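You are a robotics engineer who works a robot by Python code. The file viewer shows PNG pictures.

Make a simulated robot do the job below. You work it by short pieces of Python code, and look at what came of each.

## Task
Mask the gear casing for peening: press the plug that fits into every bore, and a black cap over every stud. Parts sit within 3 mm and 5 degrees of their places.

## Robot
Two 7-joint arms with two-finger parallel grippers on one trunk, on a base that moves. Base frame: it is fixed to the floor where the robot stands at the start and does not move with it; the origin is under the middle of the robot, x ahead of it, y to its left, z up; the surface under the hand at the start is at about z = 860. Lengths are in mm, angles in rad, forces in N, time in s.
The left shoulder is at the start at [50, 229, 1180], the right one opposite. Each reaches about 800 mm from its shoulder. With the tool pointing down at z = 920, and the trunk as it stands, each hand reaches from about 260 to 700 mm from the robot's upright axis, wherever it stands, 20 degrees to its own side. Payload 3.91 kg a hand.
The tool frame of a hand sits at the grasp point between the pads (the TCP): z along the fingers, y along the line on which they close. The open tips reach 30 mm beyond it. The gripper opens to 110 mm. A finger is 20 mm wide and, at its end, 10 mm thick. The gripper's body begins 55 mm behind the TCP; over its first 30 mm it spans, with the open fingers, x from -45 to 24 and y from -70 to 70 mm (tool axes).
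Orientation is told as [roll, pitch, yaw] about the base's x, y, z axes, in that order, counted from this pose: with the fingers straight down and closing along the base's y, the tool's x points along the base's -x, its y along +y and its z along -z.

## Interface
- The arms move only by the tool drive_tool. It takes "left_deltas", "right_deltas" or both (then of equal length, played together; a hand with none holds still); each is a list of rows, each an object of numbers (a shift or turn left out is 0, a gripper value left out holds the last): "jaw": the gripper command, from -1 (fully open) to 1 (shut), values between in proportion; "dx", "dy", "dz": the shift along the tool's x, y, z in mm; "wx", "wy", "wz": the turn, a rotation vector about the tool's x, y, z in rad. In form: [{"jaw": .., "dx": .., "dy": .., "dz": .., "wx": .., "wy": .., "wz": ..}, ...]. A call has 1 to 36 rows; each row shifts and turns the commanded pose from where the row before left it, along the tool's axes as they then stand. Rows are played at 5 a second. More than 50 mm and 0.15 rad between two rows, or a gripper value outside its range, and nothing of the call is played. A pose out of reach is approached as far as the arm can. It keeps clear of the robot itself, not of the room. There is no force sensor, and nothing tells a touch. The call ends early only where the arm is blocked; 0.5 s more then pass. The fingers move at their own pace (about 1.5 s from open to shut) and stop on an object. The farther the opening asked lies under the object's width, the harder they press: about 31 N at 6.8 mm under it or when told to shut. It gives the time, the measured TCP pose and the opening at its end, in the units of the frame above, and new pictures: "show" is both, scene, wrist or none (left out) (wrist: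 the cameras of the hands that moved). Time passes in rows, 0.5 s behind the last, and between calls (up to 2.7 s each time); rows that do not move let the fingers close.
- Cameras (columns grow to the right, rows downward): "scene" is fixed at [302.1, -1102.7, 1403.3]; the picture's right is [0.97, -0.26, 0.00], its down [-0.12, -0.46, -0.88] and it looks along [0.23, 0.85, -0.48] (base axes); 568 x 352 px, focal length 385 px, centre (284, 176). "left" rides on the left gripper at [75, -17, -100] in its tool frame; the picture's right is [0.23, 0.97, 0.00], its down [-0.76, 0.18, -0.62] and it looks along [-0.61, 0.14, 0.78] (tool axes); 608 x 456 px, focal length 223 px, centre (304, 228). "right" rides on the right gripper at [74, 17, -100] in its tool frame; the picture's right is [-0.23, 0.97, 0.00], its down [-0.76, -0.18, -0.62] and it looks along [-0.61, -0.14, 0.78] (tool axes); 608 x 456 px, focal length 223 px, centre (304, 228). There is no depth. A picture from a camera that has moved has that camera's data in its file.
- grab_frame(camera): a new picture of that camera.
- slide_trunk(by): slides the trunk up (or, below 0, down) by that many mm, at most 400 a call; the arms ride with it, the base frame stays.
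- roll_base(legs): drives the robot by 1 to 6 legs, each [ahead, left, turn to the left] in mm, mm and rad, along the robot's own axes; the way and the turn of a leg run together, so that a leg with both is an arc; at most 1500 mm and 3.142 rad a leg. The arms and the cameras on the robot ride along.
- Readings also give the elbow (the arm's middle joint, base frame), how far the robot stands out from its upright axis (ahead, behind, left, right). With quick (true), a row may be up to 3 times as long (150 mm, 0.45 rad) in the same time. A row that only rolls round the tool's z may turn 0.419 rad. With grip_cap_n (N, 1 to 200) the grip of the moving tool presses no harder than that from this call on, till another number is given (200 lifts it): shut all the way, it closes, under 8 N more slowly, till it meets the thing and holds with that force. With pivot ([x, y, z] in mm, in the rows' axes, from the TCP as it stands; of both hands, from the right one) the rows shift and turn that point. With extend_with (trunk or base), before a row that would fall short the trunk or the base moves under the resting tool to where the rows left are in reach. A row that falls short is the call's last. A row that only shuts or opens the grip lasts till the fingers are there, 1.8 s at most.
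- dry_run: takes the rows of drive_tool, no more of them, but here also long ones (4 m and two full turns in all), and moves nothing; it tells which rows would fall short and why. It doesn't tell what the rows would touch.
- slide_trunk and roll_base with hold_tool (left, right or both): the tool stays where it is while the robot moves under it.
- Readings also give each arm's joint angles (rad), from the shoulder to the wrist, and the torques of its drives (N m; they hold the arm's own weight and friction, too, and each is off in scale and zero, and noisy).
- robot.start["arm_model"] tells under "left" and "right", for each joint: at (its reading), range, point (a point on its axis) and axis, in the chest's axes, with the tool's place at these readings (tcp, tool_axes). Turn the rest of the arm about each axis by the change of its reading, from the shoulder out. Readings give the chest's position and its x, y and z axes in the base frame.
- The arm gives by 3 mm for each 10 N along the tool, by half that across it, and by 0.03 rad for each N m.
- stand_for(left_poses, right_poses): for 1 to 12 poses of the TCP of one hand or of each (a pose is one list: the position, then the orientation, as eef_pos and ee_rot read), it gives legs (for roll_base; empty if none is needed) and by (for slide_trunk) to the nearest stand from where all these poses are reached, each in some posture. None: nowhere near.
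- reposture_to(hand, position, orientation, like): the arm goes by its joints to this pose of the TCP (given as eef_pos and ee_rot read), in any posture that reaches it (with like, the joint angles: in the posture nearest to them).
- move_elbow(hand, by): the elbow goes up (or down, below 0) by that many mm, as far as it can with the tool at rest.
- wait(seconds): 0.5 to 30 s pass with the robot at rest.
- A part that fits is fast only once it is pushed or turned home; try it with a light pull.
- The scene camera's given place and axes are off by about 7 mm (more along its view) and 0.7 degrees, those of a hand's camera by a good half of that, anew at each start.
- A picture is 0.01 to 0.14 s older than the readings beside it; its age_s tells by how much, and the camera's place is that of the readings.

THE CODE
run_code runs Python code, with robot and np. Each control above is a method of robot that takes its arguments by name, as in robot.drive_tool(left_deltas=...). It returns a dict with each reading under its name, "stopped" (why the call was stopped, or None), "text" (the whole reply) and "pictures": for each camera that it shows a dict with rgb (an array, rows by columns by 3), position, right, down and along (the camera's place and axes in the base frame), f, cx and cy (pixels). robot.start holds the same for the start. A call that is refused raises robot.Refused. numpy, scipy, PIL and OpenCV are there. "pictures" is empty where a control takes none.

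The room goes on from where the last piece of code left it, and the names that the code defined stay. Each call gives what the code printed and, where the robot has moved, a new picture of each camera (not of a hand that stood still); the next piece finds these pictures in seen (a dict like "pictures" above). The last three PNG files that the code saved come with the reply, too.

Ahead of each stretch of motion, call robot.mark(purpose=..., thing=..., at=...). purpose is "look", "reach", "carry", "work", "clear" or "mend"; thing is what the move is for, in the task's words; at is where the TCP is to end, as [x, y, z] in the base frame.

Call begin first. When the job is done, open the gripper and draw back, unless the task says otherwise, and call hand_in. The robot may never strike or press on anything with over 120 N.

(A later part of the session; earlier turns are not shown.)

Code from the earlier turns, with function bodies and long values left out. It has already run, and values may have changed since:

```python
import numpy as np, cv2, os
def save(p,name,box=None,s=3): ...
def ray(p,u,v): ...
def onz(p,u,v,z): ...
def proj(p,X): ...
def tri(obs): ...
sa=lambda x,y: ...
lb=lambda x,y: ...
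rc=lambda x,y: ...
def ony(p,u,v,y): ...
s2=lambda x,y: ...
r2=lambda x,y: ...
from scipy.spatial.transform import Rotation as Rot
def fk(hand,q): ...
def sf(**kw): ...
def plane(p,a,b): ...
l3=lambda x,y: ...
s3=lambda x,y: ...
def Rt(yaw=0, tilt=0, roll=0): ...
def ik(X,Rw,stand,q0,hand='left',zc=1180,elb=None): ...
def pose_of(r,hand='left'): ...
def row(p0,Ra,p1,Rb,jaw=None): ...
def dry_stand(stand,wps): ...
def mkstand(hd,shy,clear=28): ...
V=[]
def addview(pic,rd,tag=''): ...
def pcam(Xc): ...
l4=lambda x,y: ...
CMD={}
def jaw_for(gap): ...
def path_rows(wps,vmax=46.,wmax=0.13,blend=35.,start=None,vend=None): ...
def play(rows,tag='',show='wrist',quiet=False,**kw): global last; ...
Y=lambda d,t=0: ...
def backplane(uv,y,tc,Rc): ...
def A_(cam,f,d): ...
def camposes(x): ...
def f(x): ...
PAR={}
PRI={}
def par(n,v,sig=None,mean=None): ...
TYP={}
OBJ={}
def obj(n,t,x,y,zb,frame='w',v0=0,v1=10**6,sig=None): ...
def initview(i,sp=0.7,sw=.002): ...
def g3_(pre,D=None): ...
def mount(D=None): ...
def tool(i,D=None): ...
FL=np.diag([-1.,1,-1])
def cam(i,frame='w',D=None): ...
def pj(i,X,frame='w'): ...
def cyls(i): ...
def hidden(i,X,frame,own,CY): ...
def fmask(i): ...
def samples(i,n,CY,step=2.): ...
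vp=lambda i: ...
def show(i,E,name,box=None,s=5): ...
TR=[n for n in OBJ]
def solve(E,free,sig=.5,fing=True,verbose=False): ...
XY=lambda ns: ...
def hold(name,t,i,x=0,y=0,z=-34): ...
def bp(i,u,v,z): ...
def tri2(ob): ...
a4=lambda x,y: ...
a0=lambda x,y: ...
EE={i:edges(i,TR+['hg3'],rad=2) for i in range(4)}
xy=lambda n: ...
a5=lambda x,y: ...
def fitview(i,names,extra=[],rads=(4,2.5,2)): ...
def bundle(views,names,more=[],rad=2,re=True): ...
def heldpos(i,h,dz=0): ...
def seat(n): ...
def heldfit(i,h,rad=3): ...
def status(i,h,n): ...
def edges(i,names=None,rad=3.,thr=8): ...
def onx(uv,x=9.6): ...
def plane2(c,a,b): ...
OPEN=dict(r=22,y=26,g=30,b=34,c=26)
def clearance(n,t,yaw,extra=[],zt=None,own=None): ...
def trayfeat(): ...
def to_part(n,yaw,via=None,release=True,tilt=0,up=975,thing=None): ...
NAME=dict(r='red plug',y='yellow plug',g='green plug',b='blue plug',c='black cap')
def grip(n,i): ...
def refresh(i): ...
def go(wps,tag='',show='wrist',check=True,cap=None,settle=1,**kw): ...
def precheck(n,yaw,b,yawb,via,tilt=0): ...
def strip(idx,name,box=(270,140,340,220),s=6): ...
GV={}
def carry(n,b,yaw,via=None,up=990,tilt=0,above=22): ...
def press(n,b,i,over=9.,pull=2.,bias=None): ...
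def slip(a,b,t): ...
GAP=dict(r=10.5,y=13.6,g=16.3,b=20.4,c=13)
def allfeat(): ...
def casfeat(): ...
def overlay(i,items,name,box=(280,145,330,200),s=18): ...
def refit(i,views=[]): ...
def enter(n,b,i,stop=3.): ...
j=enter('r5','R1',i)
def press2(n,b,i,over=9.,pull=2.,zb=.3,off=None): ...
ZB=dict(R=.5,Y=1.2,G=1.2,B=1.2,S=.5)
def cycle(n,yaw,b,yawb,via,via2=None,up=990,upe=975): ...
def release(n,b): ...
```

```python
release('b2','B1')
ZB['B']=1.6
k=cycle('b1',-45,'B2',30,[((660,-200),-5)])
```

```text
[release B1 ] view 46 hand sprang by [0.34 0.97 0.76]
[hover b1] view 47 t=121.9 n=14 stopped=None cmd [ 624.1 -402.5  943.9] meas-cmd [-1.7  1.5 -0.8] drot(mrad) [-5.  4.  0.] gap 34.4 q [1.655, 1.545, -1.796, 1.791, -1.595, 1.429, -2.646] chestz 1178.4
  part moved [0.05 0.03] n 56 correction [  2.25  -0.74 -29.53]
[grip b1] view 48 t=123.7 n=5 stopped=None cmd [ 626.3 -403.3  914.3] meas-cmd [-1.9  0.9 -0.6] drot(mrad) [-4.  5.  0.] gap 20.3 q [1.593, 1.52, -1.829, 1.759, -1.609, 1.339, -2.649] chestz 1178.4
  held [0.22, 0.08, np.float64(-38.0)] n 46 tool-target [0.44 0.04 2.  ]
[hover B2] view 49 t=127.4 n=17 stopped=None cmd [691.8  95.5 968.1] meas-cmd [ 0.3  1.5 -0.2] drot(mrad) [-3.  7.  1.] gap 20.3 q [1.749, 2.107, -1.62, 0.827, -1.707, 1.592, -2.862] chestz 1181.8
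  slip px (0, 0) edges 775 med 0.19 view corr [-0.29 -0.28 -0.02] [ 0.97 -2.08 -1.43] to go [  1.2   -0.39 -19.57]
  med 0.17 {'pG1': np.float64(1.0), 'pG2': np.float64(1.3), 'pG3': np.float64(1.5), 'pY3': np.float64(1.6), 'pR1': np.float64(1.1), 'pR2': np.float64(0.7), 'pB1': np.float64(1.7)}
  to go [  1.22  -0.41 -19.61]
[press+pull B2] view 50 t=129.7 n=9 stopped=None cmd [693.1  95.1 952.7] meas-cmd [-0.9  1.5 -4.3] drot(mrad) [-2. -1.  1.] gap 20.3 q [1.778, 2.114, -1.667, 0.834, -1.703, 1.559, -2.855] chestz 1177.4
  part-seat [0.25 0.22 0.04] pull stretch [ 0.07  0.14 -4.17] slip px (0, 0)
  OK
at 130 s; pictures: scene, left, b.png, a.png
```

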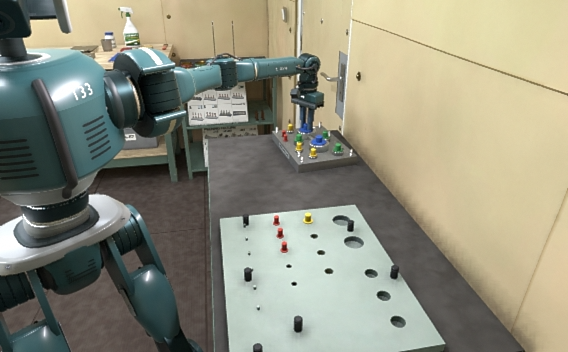

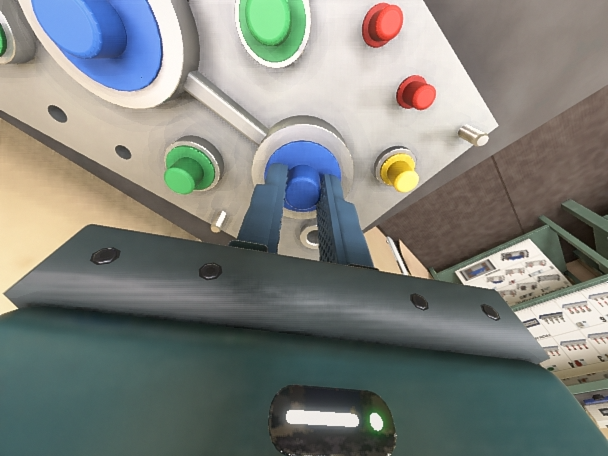

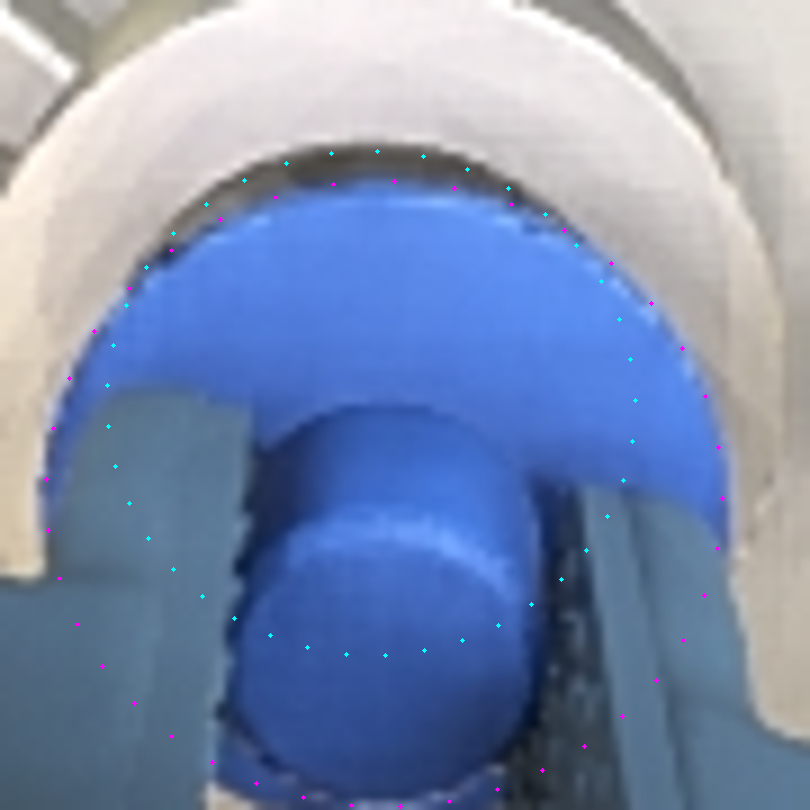

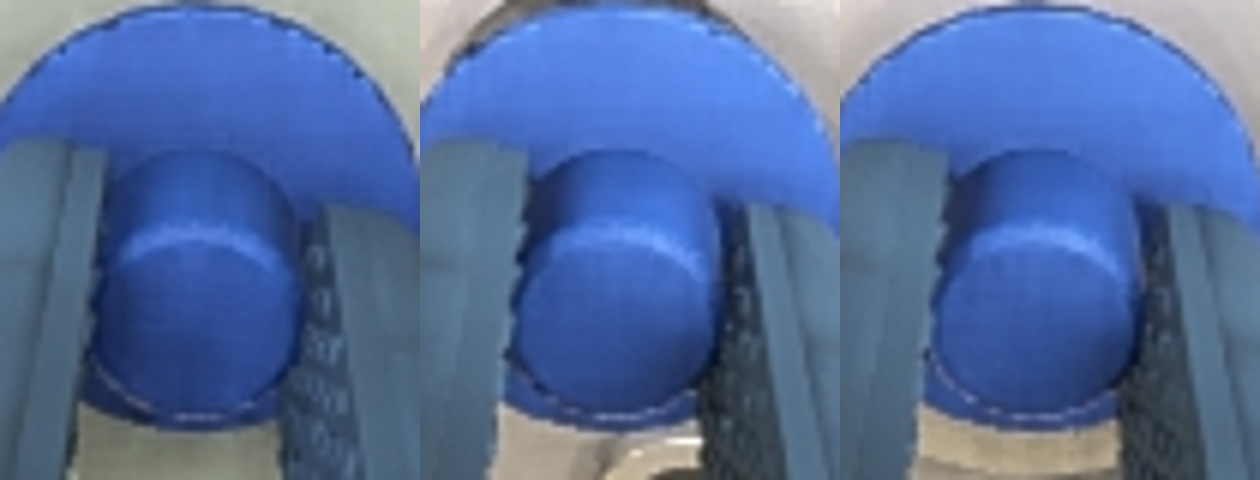

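```python
k=release('b1','B2')
def heights(views,names=None,sig=3.):
    ps=[n for n in OBJ if n[0]=='p']
    for _ in range(2):
        for v_ in views:EE[v_]=edges(v_,casfeat(),rad=2)
        E=sum([EE[v_] for v_ in views],[]);ns=[n for n in ps if sum(e['n']==n for e in E)>25]
        for n in ns: PRI[n+'_x']=(PAR[n[1:]+'_x'],.15);PRI[n+'_y']=(PAR[n[1:]+'_y'],.15);PRI[n+'_z']=(seat(n[1:])[2]+1.,sig)
        sd=solve(E,XY(ns)+[n+'_z' for n in ns]+sum([vp(v_) for v_ in views],[]),fing=False)
    print({n:(round(float(PAR[n+'_z']-seat(n[1:])[2]),2),round(sd[n+'_z'],2)) for n in ns})
heights([44,45,46,49,50,51])
for a,h,b in((45,'hb2','B1'),(50,'hb1','B2')):
    print(b,'tool z',tool(a)[0]-seat(b),'held by seated plug',(np.r_[xy('p'+b),PAR['p'+b+'_z']]-tool(a)[0]),[PAR[h+'_'+c] for c in'xyz'],heldfit(a,h,2))
print([(v_,tool(v_)[0]-V[v_]['cp'],V[v_]['p0']-V[v_]['cp']) for v_ in(44,45,46,47,48,49,50,51)])
save(V[51],'a.png',(0,0,520,260),2.8);show(46,EE[46],'b.png',(230,100,380,240),8);show(51,EE[51],'c.png',(230,100,380,240),8)
```

```text
[release B2 ] view 51 hand sprang by [ 0.17 -0.83  4.  ]
{'pG1': (1.34, 0.07), 'pG2': (1.46, 0.17), 'pG3': (1.32, 0.14), 'pY1': (1.11, 0.31), 'pY2': (2.17, 0.22), 'pY3': (1.44, 0.14), 'pR1': (0.63, 0.09), 'pR2': (0.74, 0.1), 'pB1': (1.52, 0.09), 'pB2': (1.47, 0.25)}
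B1 tool z [ 0.61  0.31 37.73] held by seated plug [ -0.63  -0.25 -36.21] [-0.7948426999449895, -0.08223701952501618, np.float64(-35.92053689069826)] [ -0.79  -0.03 -35.89]
B2 tool z [ 0.07  0.08 37.95] held by seated plug [ -0.16  -0.12 -36.48] [0.22256079838752946, 0.0, np.float64(-38.002449010286114)] [ -0.26  -0.05 -36.74]
[(44, array([-1.32, -0.66,  0.82]), array([-1.61, -0.47,  0.34])), (45, array([-1.58, -0.78, -1.13]), array([-1.13, -1.5 , -1.  ])), (46, array([-1.2 ,  0.19, -0.37]), array([-1.9 , -0.38, -0.73])), (47, array([-2.2 ,  0.77, -0.47]), array([-1.94,  0.66, -0.74])), (48, array([-1.77,  0.81,  1.53]), array([-1.96,  0.77, -0.04])), (49, array([-1.03,  0.48, -0.48]), array([-0.75,  0.73, -0.4 ])), (50, array([-0.96,  0.6 , -4.65]), array([-0.49,  0.33, -4.31])), (51, array([-0.81, -0.22, -0.65]), array([-0.49, -1.  , -0.27]))]
at 130 s; pictures: scene, left, a.png, b.png, c.png
```

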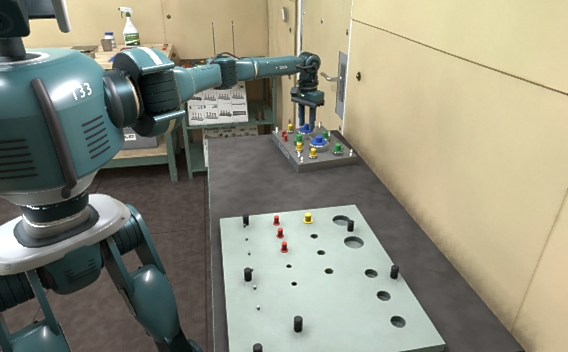

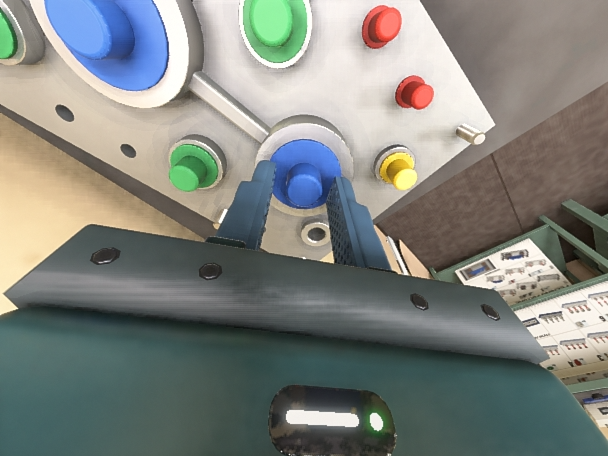

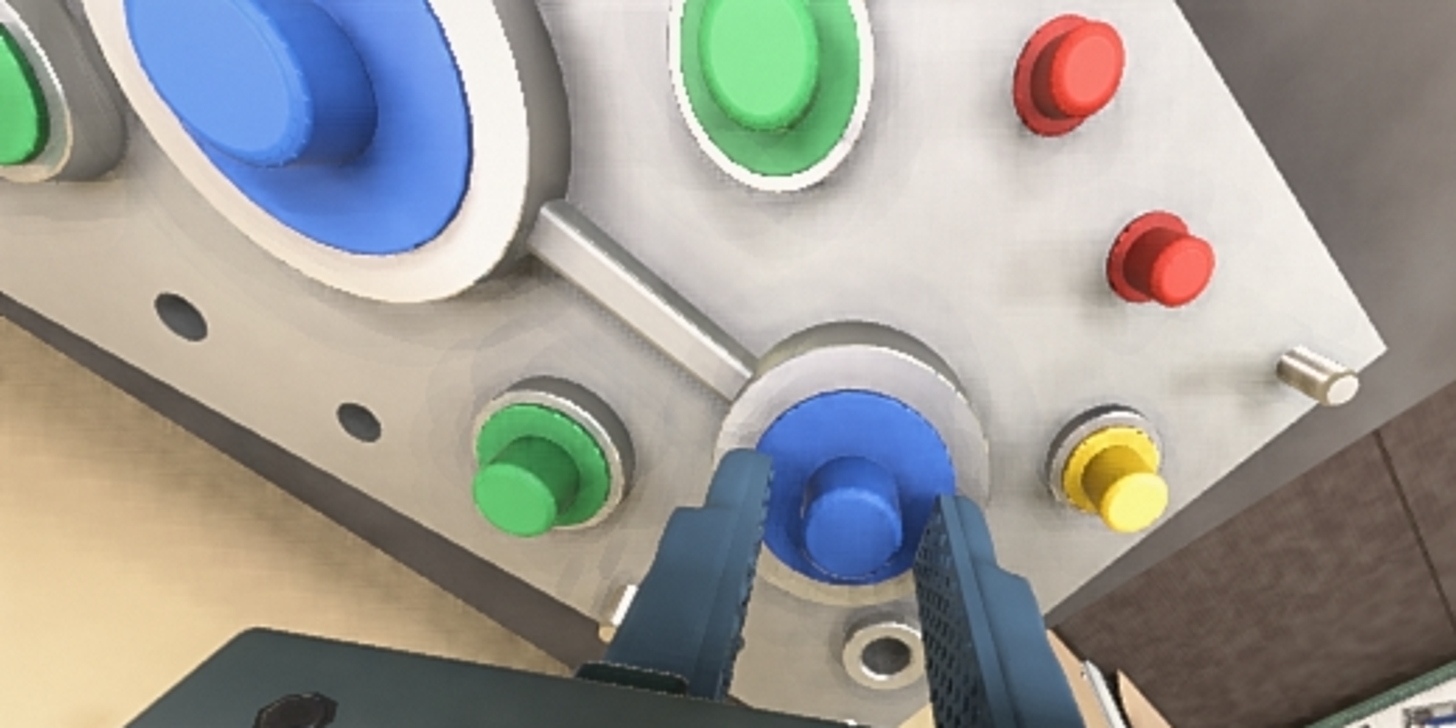

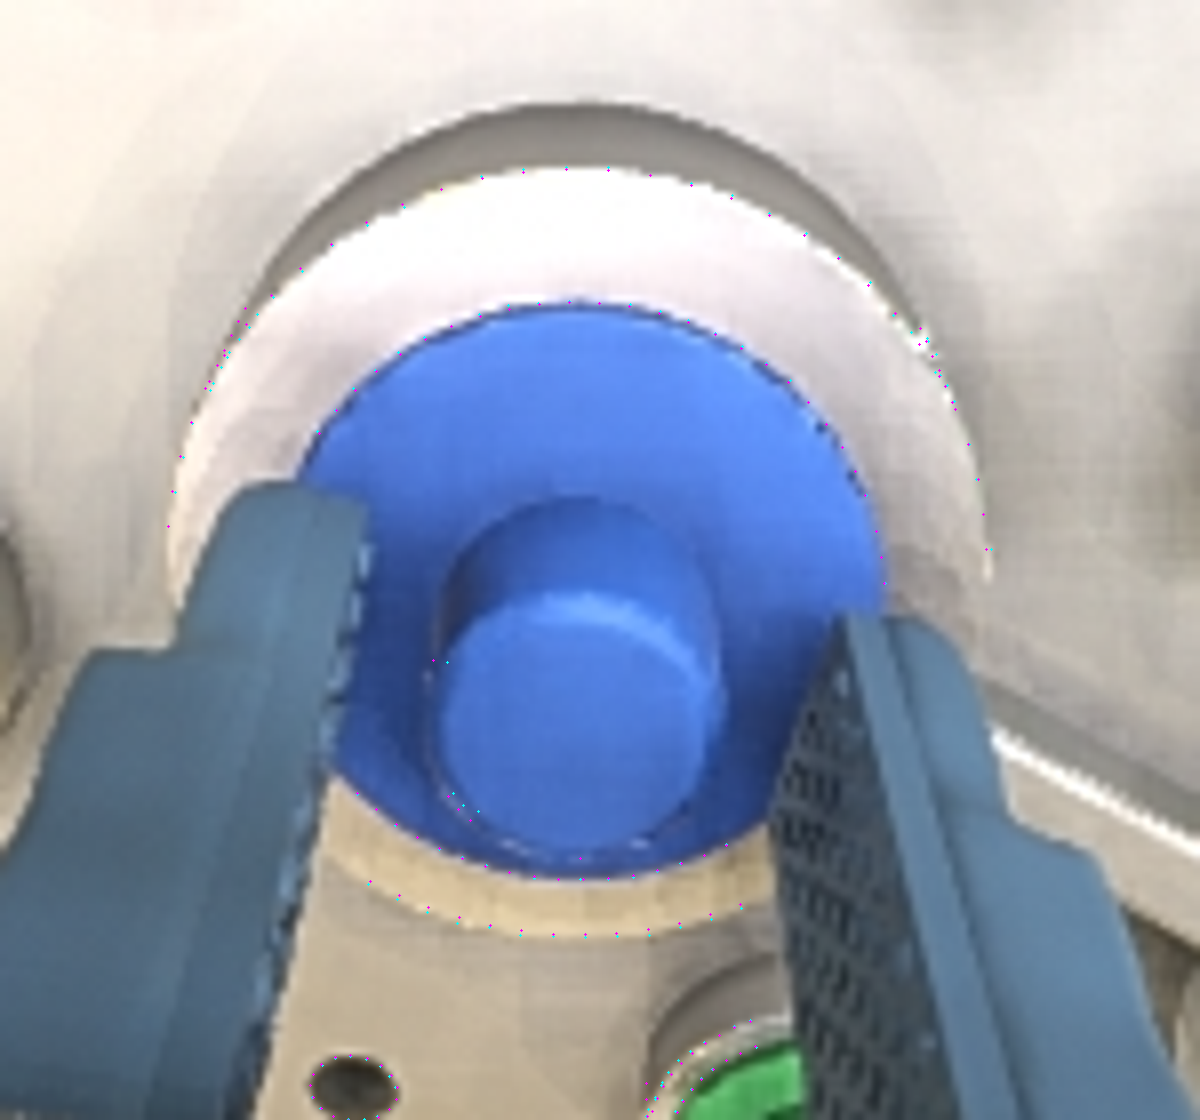

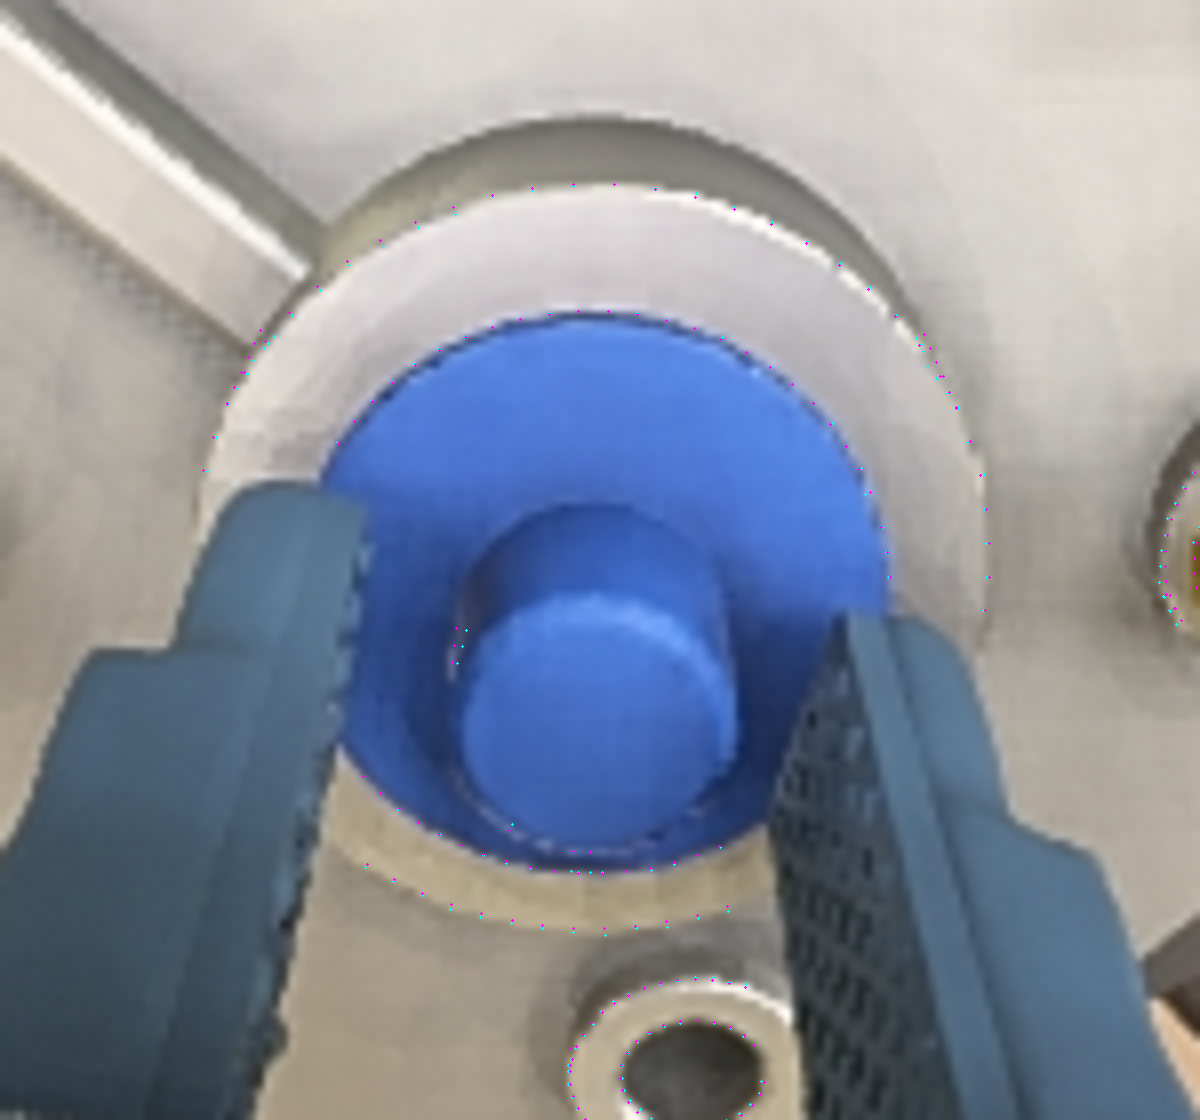

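```python
cur=(17.2,-330.0,-1.034)
def dry2(stand,seq):
    Rb=Rot.from_euler('z',cur[2]-stand[2]).as_matrix()
    p,Ra=CMD['p'],CMD['R'];rows=[]
    for X,yaw,tilt in seq:
        Xl=Rb@(np.array(X,float)-[stand[0],stand[1],0])+[cur[0],cur[1],0];Rl=Rb@Y(yaw,tilt)
        rows.append(row(p,Ra,Xl,Rl));p,Ra=Xl,Rl
    t=robot.dry_run(left_deltas=rows)['text'];return 'ok' if 'every row' in t else t[28:95]
def job(n,yaw,b,yawb,tilt,shy):
    a=np.r_[xy(n),PAR['ztray']]-Y(yaw,tilt)[:,2]*37;s=seat(b)-Y(yawb,tilt)[:,2]*37;v=([660,(a[1]+s[1])/2,995],(yaw+yawb)/2,tilt)
    return [([680,shy+100,995],10,0),v,(np.r_[a[:2],985],yaw,tilt),(a,yaw,tilt),(np.r_[a[:2],990],yaw,tilt),v,(np.r_[s[:2],990],yawb,tilt),(s-[0,0,9],yawb,tilt)]
JOBS=[('r3',-35,'R5',5,0),('r2',-35,'R4',5,0),('r1',-35,'R3',18,0),('y1',-25,'Y4',30,0),('c5',-35,'S1',10,0),('c3',-35,'S2',30,0),('c6',-25,'S3',30,0),('c4',-50,'S4',0,14),('c2',-65,'S5',15,12),('c1',-72,'S6',25,12)]
for hd in(-59.2,-64):
  for shy in(-120,-140,-160):
    st,sx=mkstand(hd,shy,clear=29)
    print(hd,shy,np.round(st[:2]),round(sx),[(j_[0],r_) for j_ in JOBS for r_ in[dry2(st,job(*j_,shy))] if r_!='ok'])
```

```text
-59.2 -120 [  25. -194.] 248 []
-59.2 -140 [  24. -214.] 247 []
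-59.2 -160 [  23. -234.] 246 []
-64 -120 [  32. -175.] 260 []
-64 -140 [  31. -195.] 259 []
-64 -160 [  30. -215.] 258 []
at 130 s; pictures: scene
```

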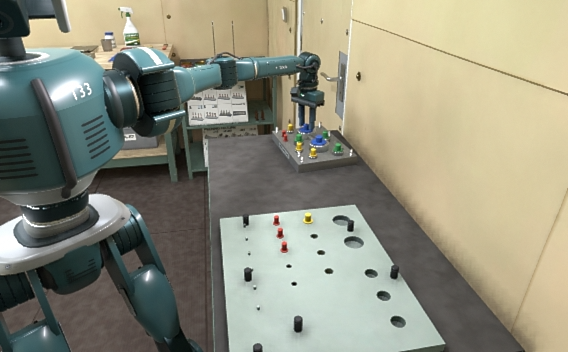

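```python
for t,r_ in dict(r=5.5,y=8.5,g=12,b=21).items(): par('H'+t+'_r',r_,2);TYP['H'+t]=[('H'+t+'_r','0','0',1)]
HOL=[]
def addholes():
    for n in TR:
        if n[0]!='c' and OBJ[n]['v1']<10**6 and 'o'+n not in OBJ:
            obj('o'+n,'H'+n[0],*xy(n),'ztray',v0=OBJ[n]['v1']+3,sig=.5);HOL.append('o'+n)
addholes()
TV2=[10,11,15,16,20,21,24,28,29,32,33,37,38,42,43,47,48]
for rad in(3,2):
    for v_ in TV2:EE[v_]=edges(v_,TR+HOL,rad=rad)
    E=sum([EE[v_] for v_ in TV2],[]);ns=sorted({e['n'] for e in E})
    sd=solve(E,XY(ns)+['H'+t+'_r' for t in'rygb']+['c_r','c_h']+sum([vp(v_) for v_ in TV2],[]),fing=False,verbose=True)
print([round(PAR['H'+t+'_r'],2) for t in'rygb'],PAR['c_r'],PAR['c_h'],{n:(xy(n)-xy(n[1:])).round(1) for n in HOL},tool(48)[0]-V[48]['cp'])
def trayfeat():
    addholes();return [n for n in TR if OBJ[n]['v1']>=len(V)-1]+HOL
i=to_part('r3',-35,via=[((620,-220),-2)],up=980);k=grip('r3',i)
show(k,EE[k],'a.png')
```

```text
n 6675 med|r| 0.11 fing 
n 6694 med|r| 0.11 fing 
[5.78, 8.84, 12.76, 21.71] 7.324875441070467 23.56551905601343 {'ob1': array([0.1, 0.1]), 'ob2': array([-0.1,  0.1]), 'og1': array([-0.3,  0.1]), 'og2': array([0.6, 0. ]), 'og3': array([-0.9,  0.4]), 'or4': array([-0.1,  0.2]), 'or5': array([-0.1,  0.2]), 'oy2': array([-0., -0.]), 'oy3': array([-0.2,  0.1]), 'oy4': array([-0.1,  0.2])} [-2.01  0.28  0.62]
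[hover r3] view 52 t=134.4 n=19 stopped=None cmd [ 464.  -477.   943.9] meas-cmd [-1.3  0.3  0. ] drot(mrad) [ 3.  0. -2.] gap 22.6 q [1.625, 1.3, -1.808, 2.173, -1.663, 1.412, -1.845] chestz 1184.1
  part moved [ 0.04 -0.01] n 44 correction [  1.13   1.54 -30.4 ]
[grip r3] view 53 t=136.1 n=5 stopped=None cmd [ 465.1 -475.5  913.5] meas-cmd [-0.4 -0.5  0. ] drot(mrad) [ 3.  0. -2.] gap 10.9 q [1.555, 1.295, -1.84, 2.152, -1.733, 1.337, -1.845] chestz 1184.1
  held [0.67, -0.13, np.float64(-35.32)] n 9 tool-target [ 0.72  1.44 -0.68]
at 136 s; pictures: scene, left, a.png
```

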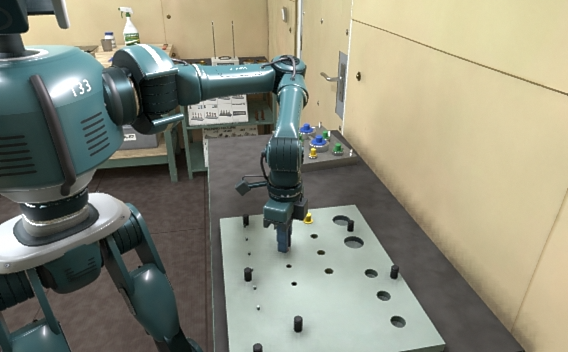

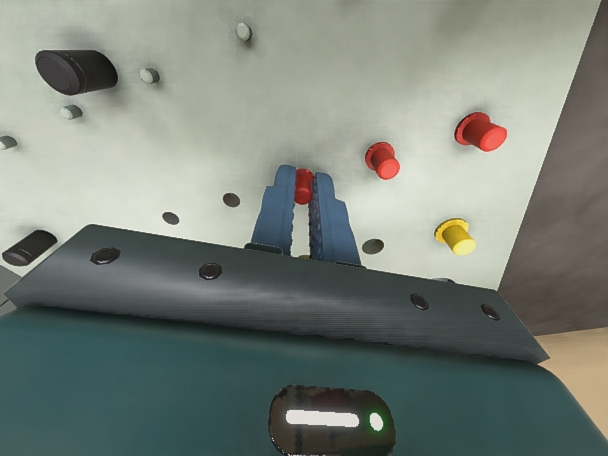

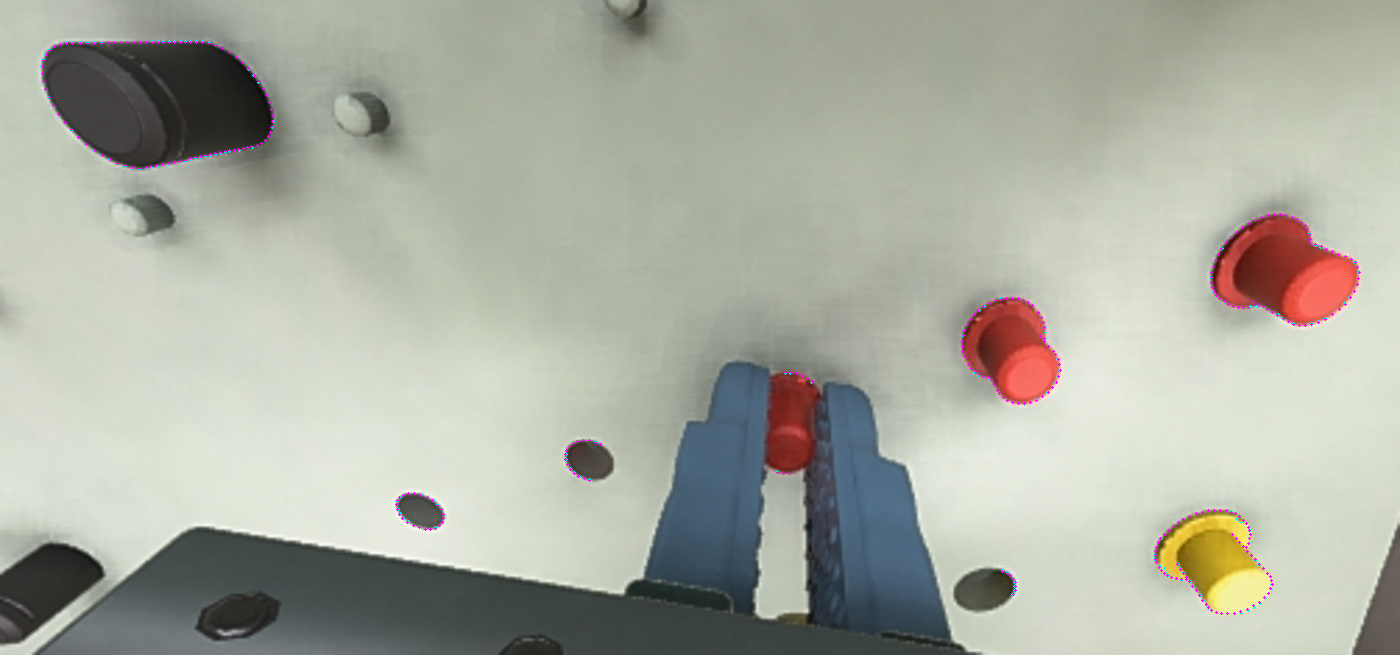

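```python
GV['r3']=k;kk=k
robot.mark(purpose='carry',thing='red plug',at=[773.3,-40,924.5])
go([(np.r_[CMD['p'][:2],992],None),((590,-385,998),Y(-20))],'lift',show='none',blend=38,settle=0)
pa,Ra=pose_of(last);ch0=np.array(last['chest position']);ax0=np.array(last['chest axes'])
r=robot.roll_base(legs=[[-104.7,70.5,0]]);print(r['stopped'],r['robot x, y, heading'],r['chest position'],r['chest axes'],r['left_eef_pos'],r['left_ee_rot'])
pb,Rb=pose_of(r);dpsi=Rot.from_matrix(Rb@Ra.T).as_rotvec()[2];print(pb-pa,dpsi,np.array(r['chest position'])-ch0)
Rz=Rot.from_euler('z',dpsi).as_matrix()
CMD['p']=CMD['p']+np.r_[(pb-pa)[:2],0];CMD['R']=Rz@CMD['R']
h='hr3';PAR[h+'_y']=-.15;Rw=Y(5);tgt=seat('R5')-Rw@FL@np.array([PAR[h+'_'+a] for a in'xyz'])
i=go([(np.r_[tgt[:2],990],Rw),(tgt+[0,0,20],None)],'hover R5',blend=22)
initview(i,2.,.005);fitview(i,casfeat(),rads=(6,4,2.5,2));refit(i)
print('slip',slip(kk,i,'r'),'view corr',g3_(f'v{i}t'),g3_(f'v{i}w')*1000,'to go',seat('R5')-heldpos(i,h))
overlay(i,[(seat('R5'),5,(0,255,255)),(heldpos(i,h),8.3,(255,0,255))],'b.png');show(i,EE[i],'a.png');strip([kk,i],'c.png')
```

```text
[lift] view None t=138.1 n=8 stopped=None cmd [ 590. -385.  998.] meas-cmd [-0.3  0.7  1. ] drot(mrad) [-3.  5. -5.] gap 10.8 q [1.672, 1.641, -1.635, 1.953, -1.557, 1.607, -2.147] chestz 1177.2
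None [27.4, -199.8, -1.029] [23.7, -202.4, 1176.9] [[0.5129, -0.8584, 0.0003], [0.8584, 0.5129, -0.0003], [0.0001, 0.0004, 1.0]] [597.6, -255.0, 997.9] [-0.004, 0.004, -0.354]
[  7.9 129.3  -1.1] -3.999989333271955e-06 [  7.2 128.6  -0.3]
[hover R5] view 54 t=142.8 n=11 stopped=None cmd [773.3 -39.9 944.3] meas-cmd [-0.3 -1.4 -1.5] drot(mrad) [-4.  9. -7.] gap 10.8 q [1.541, 1.744, -1.705, 1.129, -1.489, 1.433, -2.651] chestz 1175.4
  med 0.18 {'pG2': np.float64(1.5), 'pG3': np.float64(1.2), 'pB1': np.float64(1.7), 'pB2': np.float64(1.4)}
slip (0, 0) view corr [-0.7   0.83  0.37] [ 0.49 -2.42  1.56] to go [  1.66   1.49 -18.73]
at 143 s; pictures: scene, right, left, b.png, a.png, c.png
```

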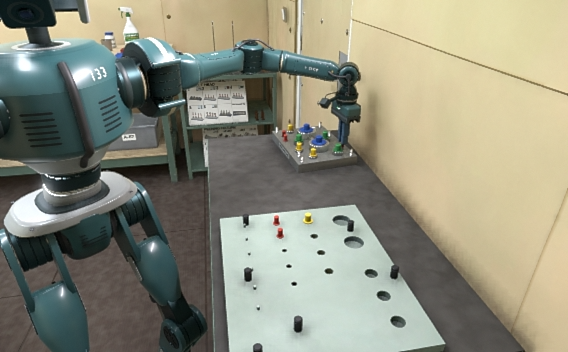

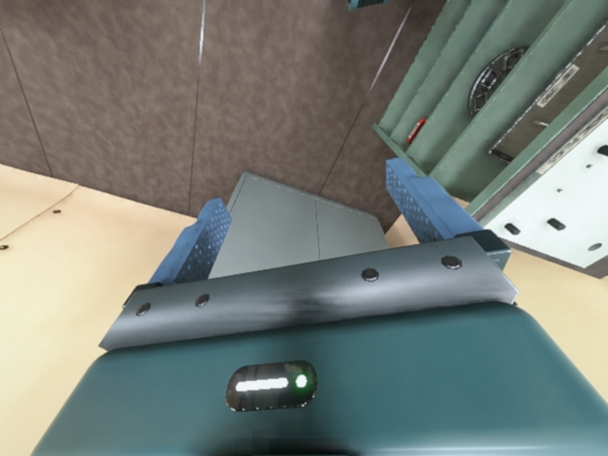

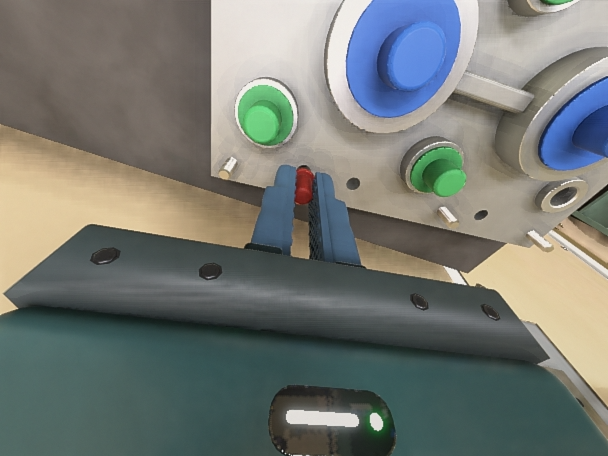

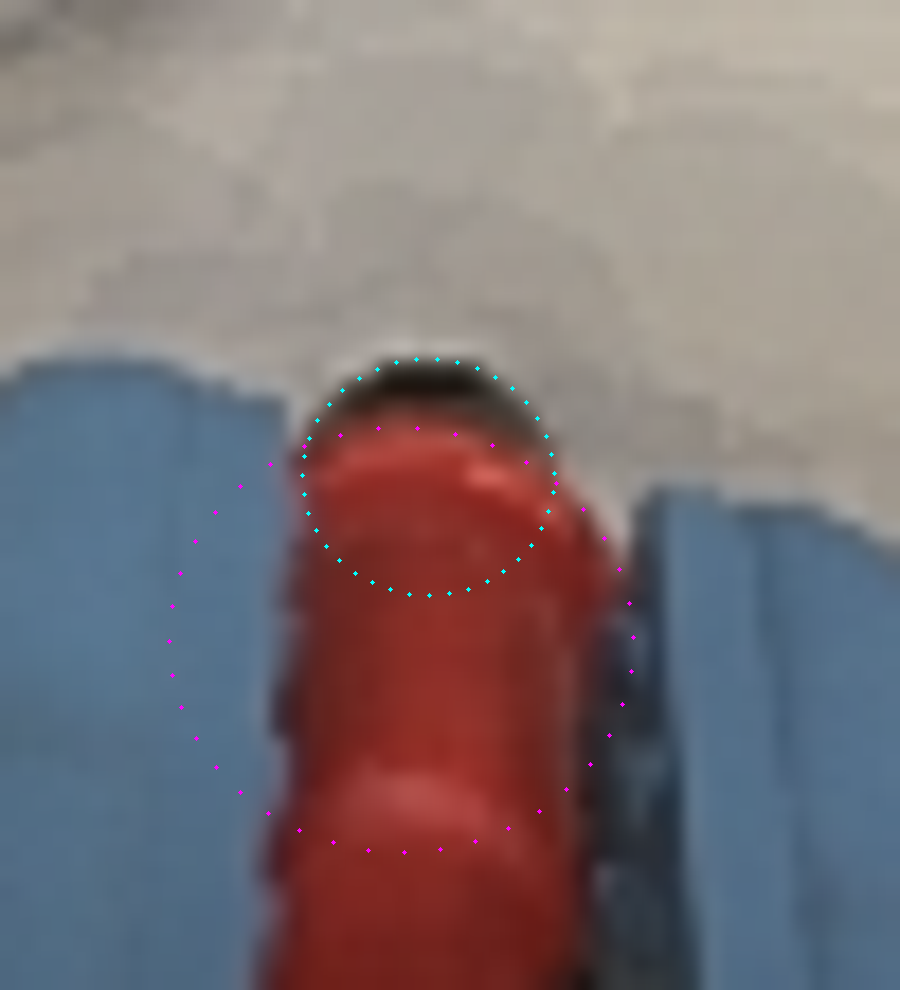

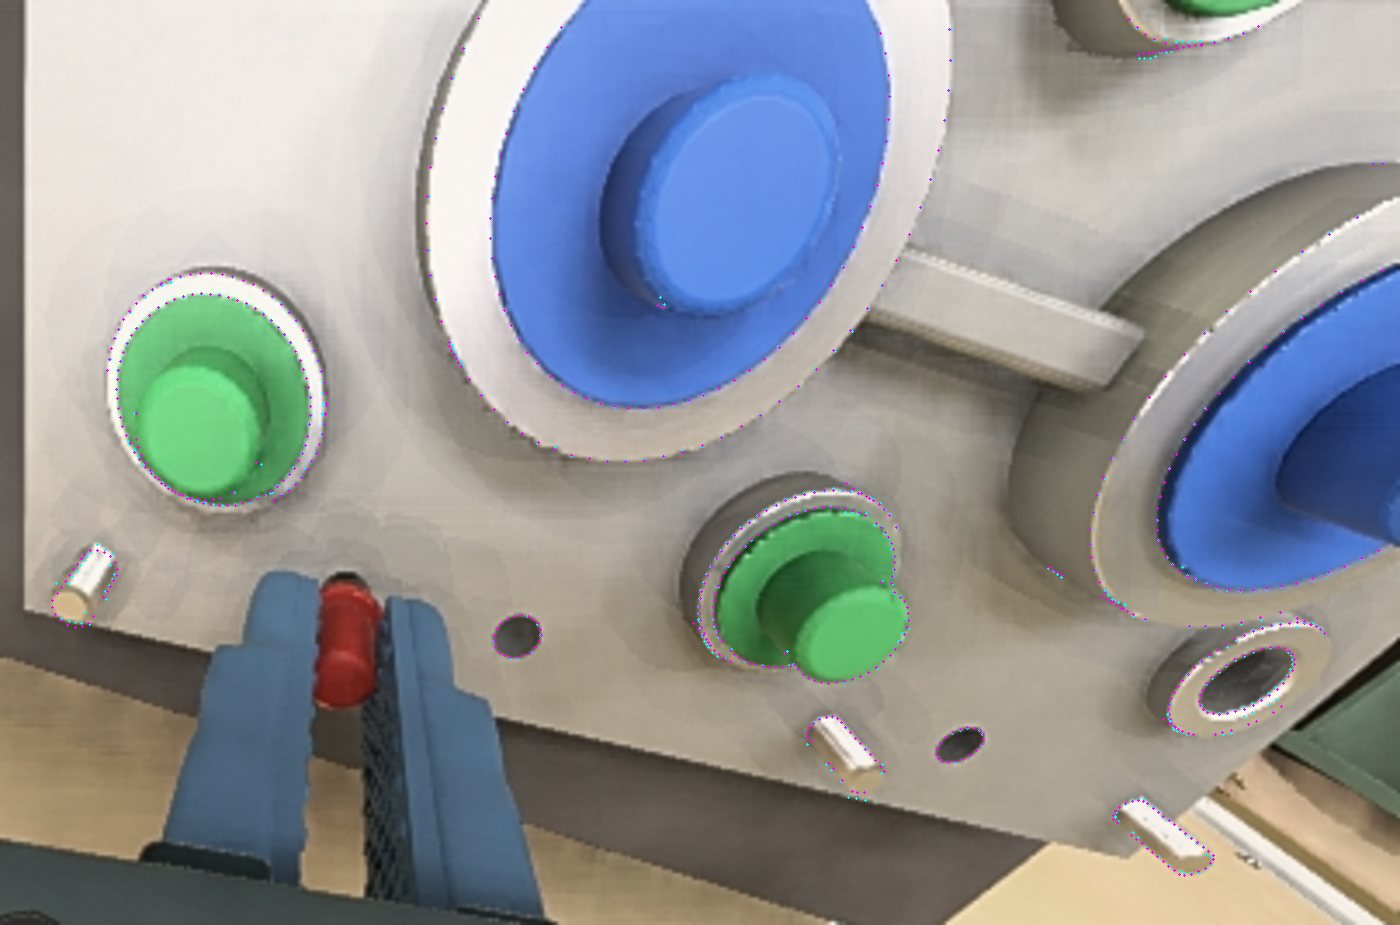

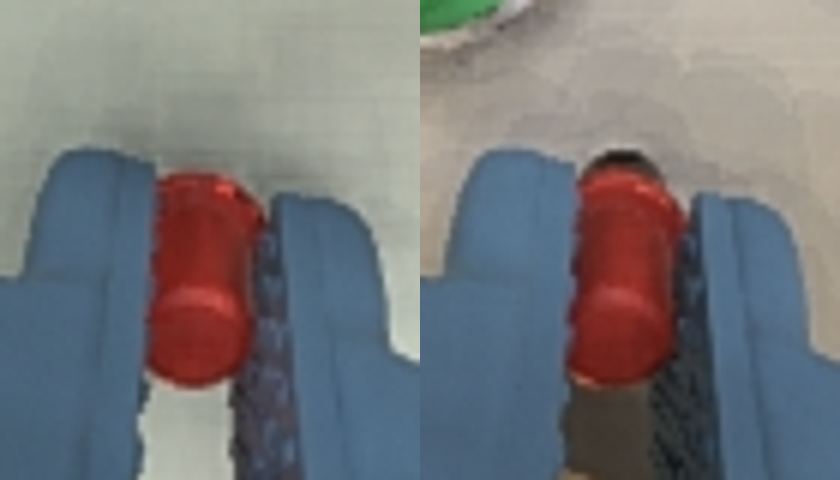

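```python
press.__defaults__=(9.,3.,None);ZB['R']=.7;OPEN['r']=20
k=press('r3','R5',i,bias=np.array([0,0,.7]));print(V[k]['ok'])
```

```text
[press+pull R5] view 55 t=144.9 n=9 stopped=None cmd [775.  -38.4 929.3] meas-cmd [-1.4 -2.2 -4.5] drot(mrad) [-1.  6. -4.] gap 10.8 q [1.504, 1.73, -1.742, 1.112, -1.452, 1.368, -2.66] chestz 1175.0
  part-seat [-0.04 -0.2   0.63] pull stretch [-0.12 -0.25 -3.07] slip px (0, 0)
True
at 145 s; pictures: scene, left, a.png
```

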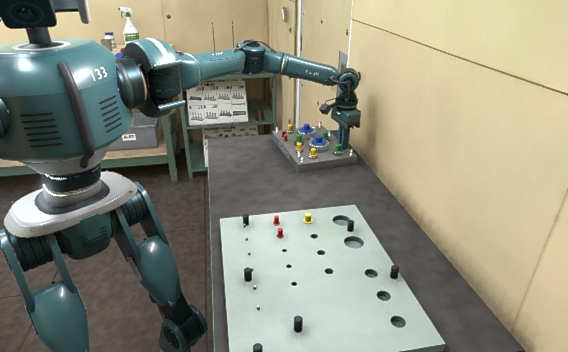

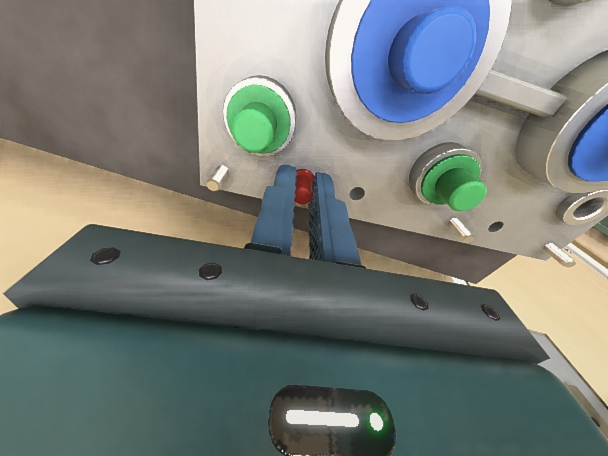

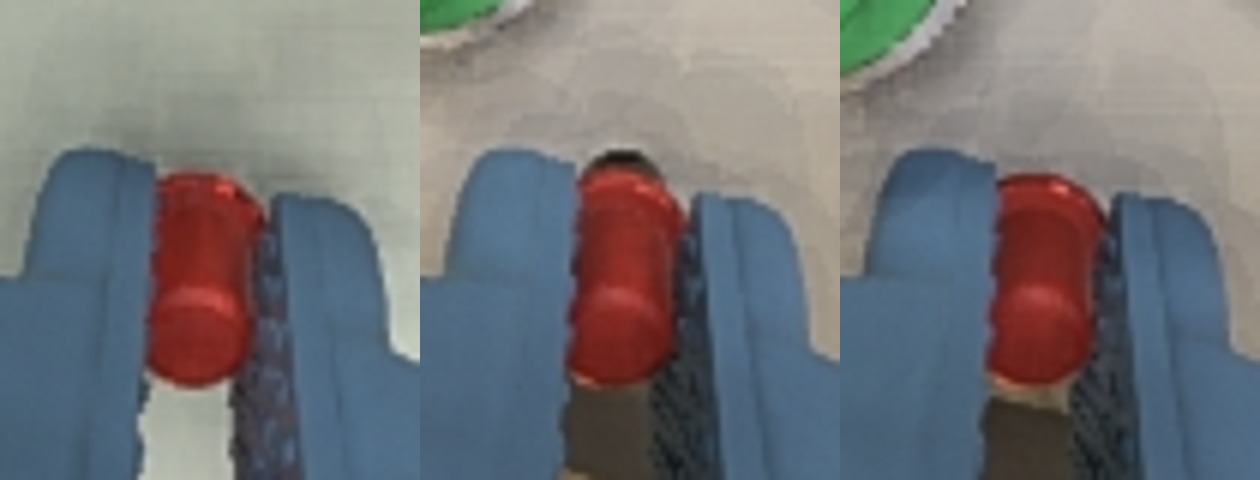

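```python
release('r3','R5')
k=cycle('r2',-35,'R4',5,[((650,-260),-12)],upe=980)
```

```text
[release R5 ] view 56 hand sprang by [ 1.06 -0.16  3.26]
[hover r2] view 57 t=148.9 n=16 stopped=None cmd [ 467.3 -427.2  943.9] meas-cmd [-2.2 -2.   1.3] drot(mrad) [-1.  4.  1.] gap 19.7 q [1.587, 1.042, -1.717, 1.951, -1.609, 1.44, -1.81] chestz 1174.8
  part moved [-0.01 -0.03] n 44 correction [  2.44   2.17 -31.15]
[grip r2] view 58 t=150.6 n=5 stopped=None cmd [ 469.7 -425.   912.7] meas-cmd [-1.9 -0.7  0.9] drot(mrad) [-2.  5.  1.] gap 10.9 q [1.522, 1.042, -1.744, 1.934, -1.667, 1.377, -1.817] chestz 1174.8
  held [0.36, -0.16, np.float64(-35.97)] n 9 tool-target [ 0.45  0.56 -0.03]
[hover R4] view 59 t=154.4 n=17 stopped=None cmd [771.4  -1.9 945. ] meas-cmd [-0.5 -0.7 -1. ] drot(mrad) [-6.  7. -5.] gap 10.8 q [1.644, 1.798, -1.747, 1.084, -1.529, 1.473, -2.742] chestz 1170.4
  slip px (0, 0) edges 741 med 0.19 view corr [0.51 0.14 0.39] [-0.41 -3.54  0.26] to go [ -0.09   0.98 -19.4 ]
  med 0.16 {'pG2': np.float64(1.2), 'pG3': np.float64(1.5), 'pB1': np.float64(1.6), 'pB2': np.float64(1.6), 'pR5': np.float64(0.6)}
  to go [ -0.06   0.92 -19.36]
[press+pull R4] view 60 t=156.5 n=9 stopped=None cmd [771.4  -1.  929.3] meas-cmd [ 0.7 -1.6 -5.7] drot(mrad) [-2.  2. -2.] gap 10.8 q [1.614, 1.794, -1.796, 1.087, -1.492, 1.403, -2.737] chestz 1170.5
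  part-seat [ 0.17 -0.03 -0.11] pull stretch [ 0.   -0.18 -3.81] slip px (0, 1)
  OK
at 157 s; pictures: scene, left, b.png, a.png
```

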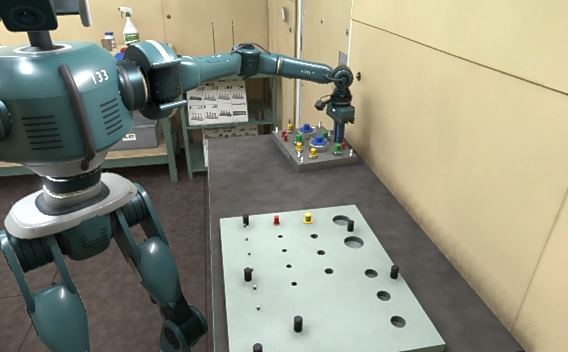

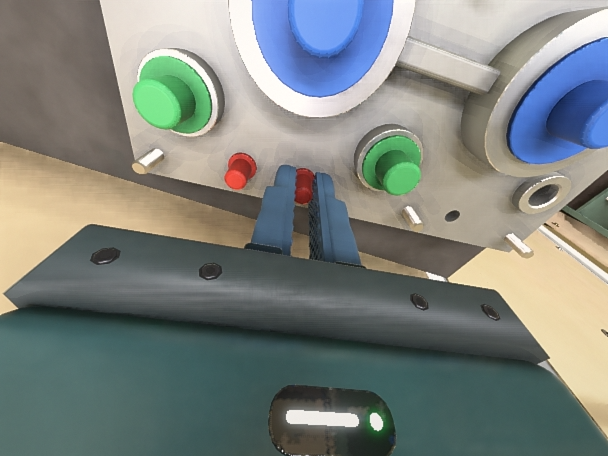

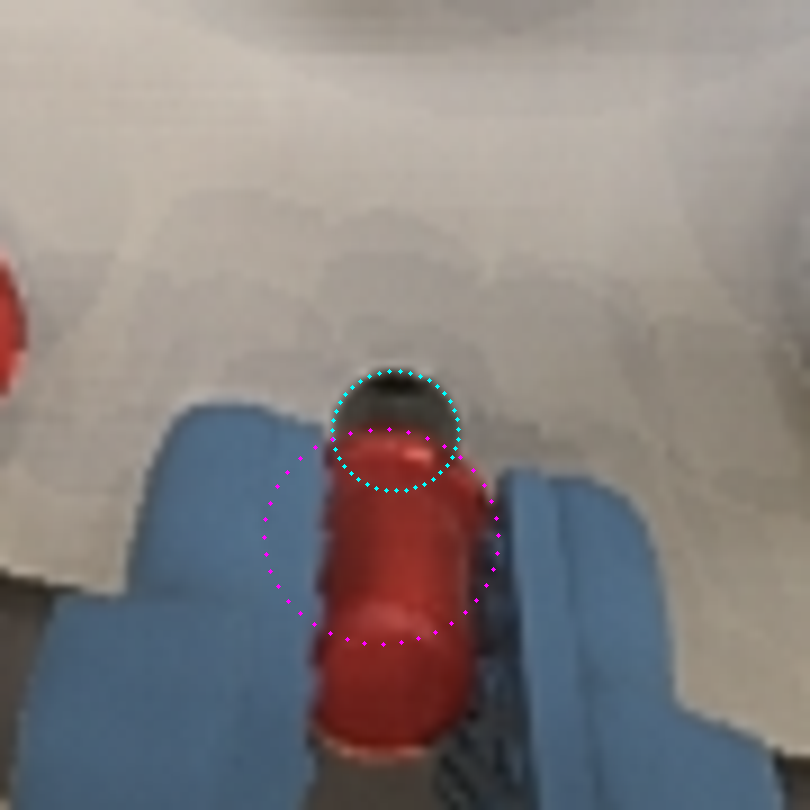

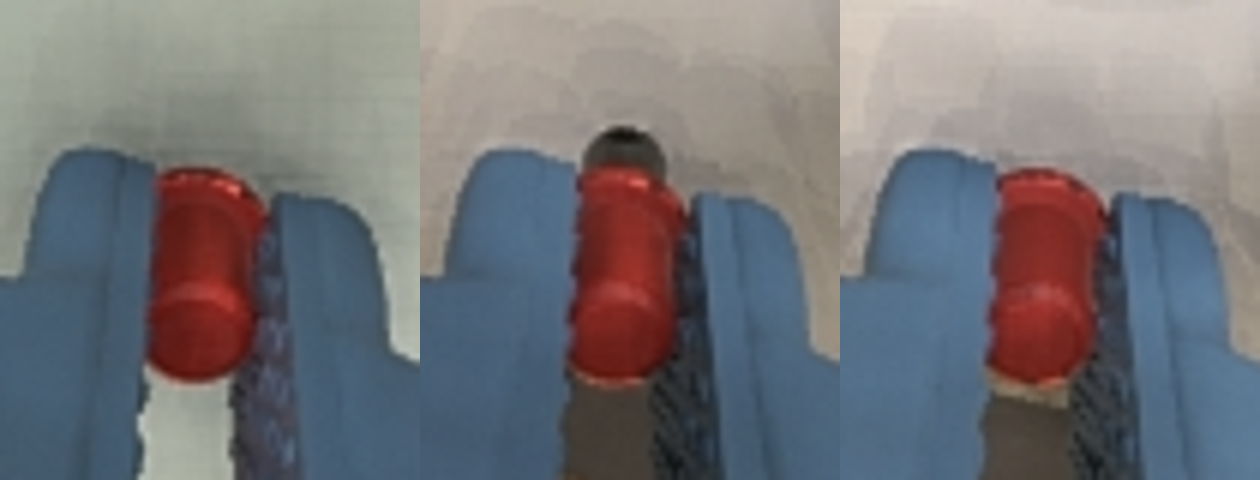

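```python
release('r2','R4')
k=cycle('r1',-35,'R3',18,[((650,-200),-6)],upe=980)
```

```text
[release R4 ] view 61 hand sprang by [-1.2  -0.5   2.98]
[hover r1] view 62 t=160.6 n=16 stopped=None cmd [ 470.6 -377.4  943.9] meas-cmd [-3.5  0.9 -0.2] drot(mrad) [ 0.  6. -0.] gap 19.5 q [1.531, 1.213, -1.681, 2.1, -1.653, 1.45, -1.827] chestz 1178.6
  part moved [-0.04  0.01] n 43 correction [  2.73   0.11 -30.42]
[grip r1] view 63 t=162.2 n=5 stopped=None cmd [ 473.3 -377.3  913.5] meas-cmd [-1.2  0.3  1. ] drot(mrad) [ 4.  7. -0.] gap 10.3 q [1.468, 1.199, -1.707, 2.066, -1.709, 1.384, -1.838] chestz 1178.6
  held [-0.89, 3.17, np.float64(-37.18)] n 8 tool-target [ 1.27 -0.96  1.18]
[hover R3] view 64 t=166.2 n=18 stopped=None cmd [766.1 110.1 946.2] meas-cmd [-1.  -1.7 -0.8] drot(mrad) [ 1.  7. -2.] gap 10.3 q [1.689, 1.871, -1.808, 0.84, -1.513, 1.461, -2.827] chestz 1182.1
  slip px (0, 0) edges 574 med 0.19 view corr [-0.31  0.46  0.48] [-0.09 -0.9  -0.08] to go [  1.63   1.5  -19.14]
  med 0.14 {'pG3': np.float64(1.4), 'pY3': np.float64(1.5), 'pB2': np.float64(1.9), 'pR5': np.float64(0.5), 'pR4': np.float64(0.5)}
  to go [  1.66   1.48 -19.07]
[press+pull R3] view 65 t=168.5 n=9 stopped=None cmd [767.8 111.6 930.8] meas-cmd [-0.6 -1.3 -1.5] drot(mrad) [ 3.  7. -0.] gap 10.3 q [1.744, 1.85, -1.908, 0.799, -1.489, 1.422, -2.847] chestz 1181.7
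  part-seat [0.59 0.07 2.23] pull stretch [ 0.64 -0.02 -1.47] slip px (0, 1)
  CHECK
at 168 s; pictures: scene, left, b.png, a.png
```

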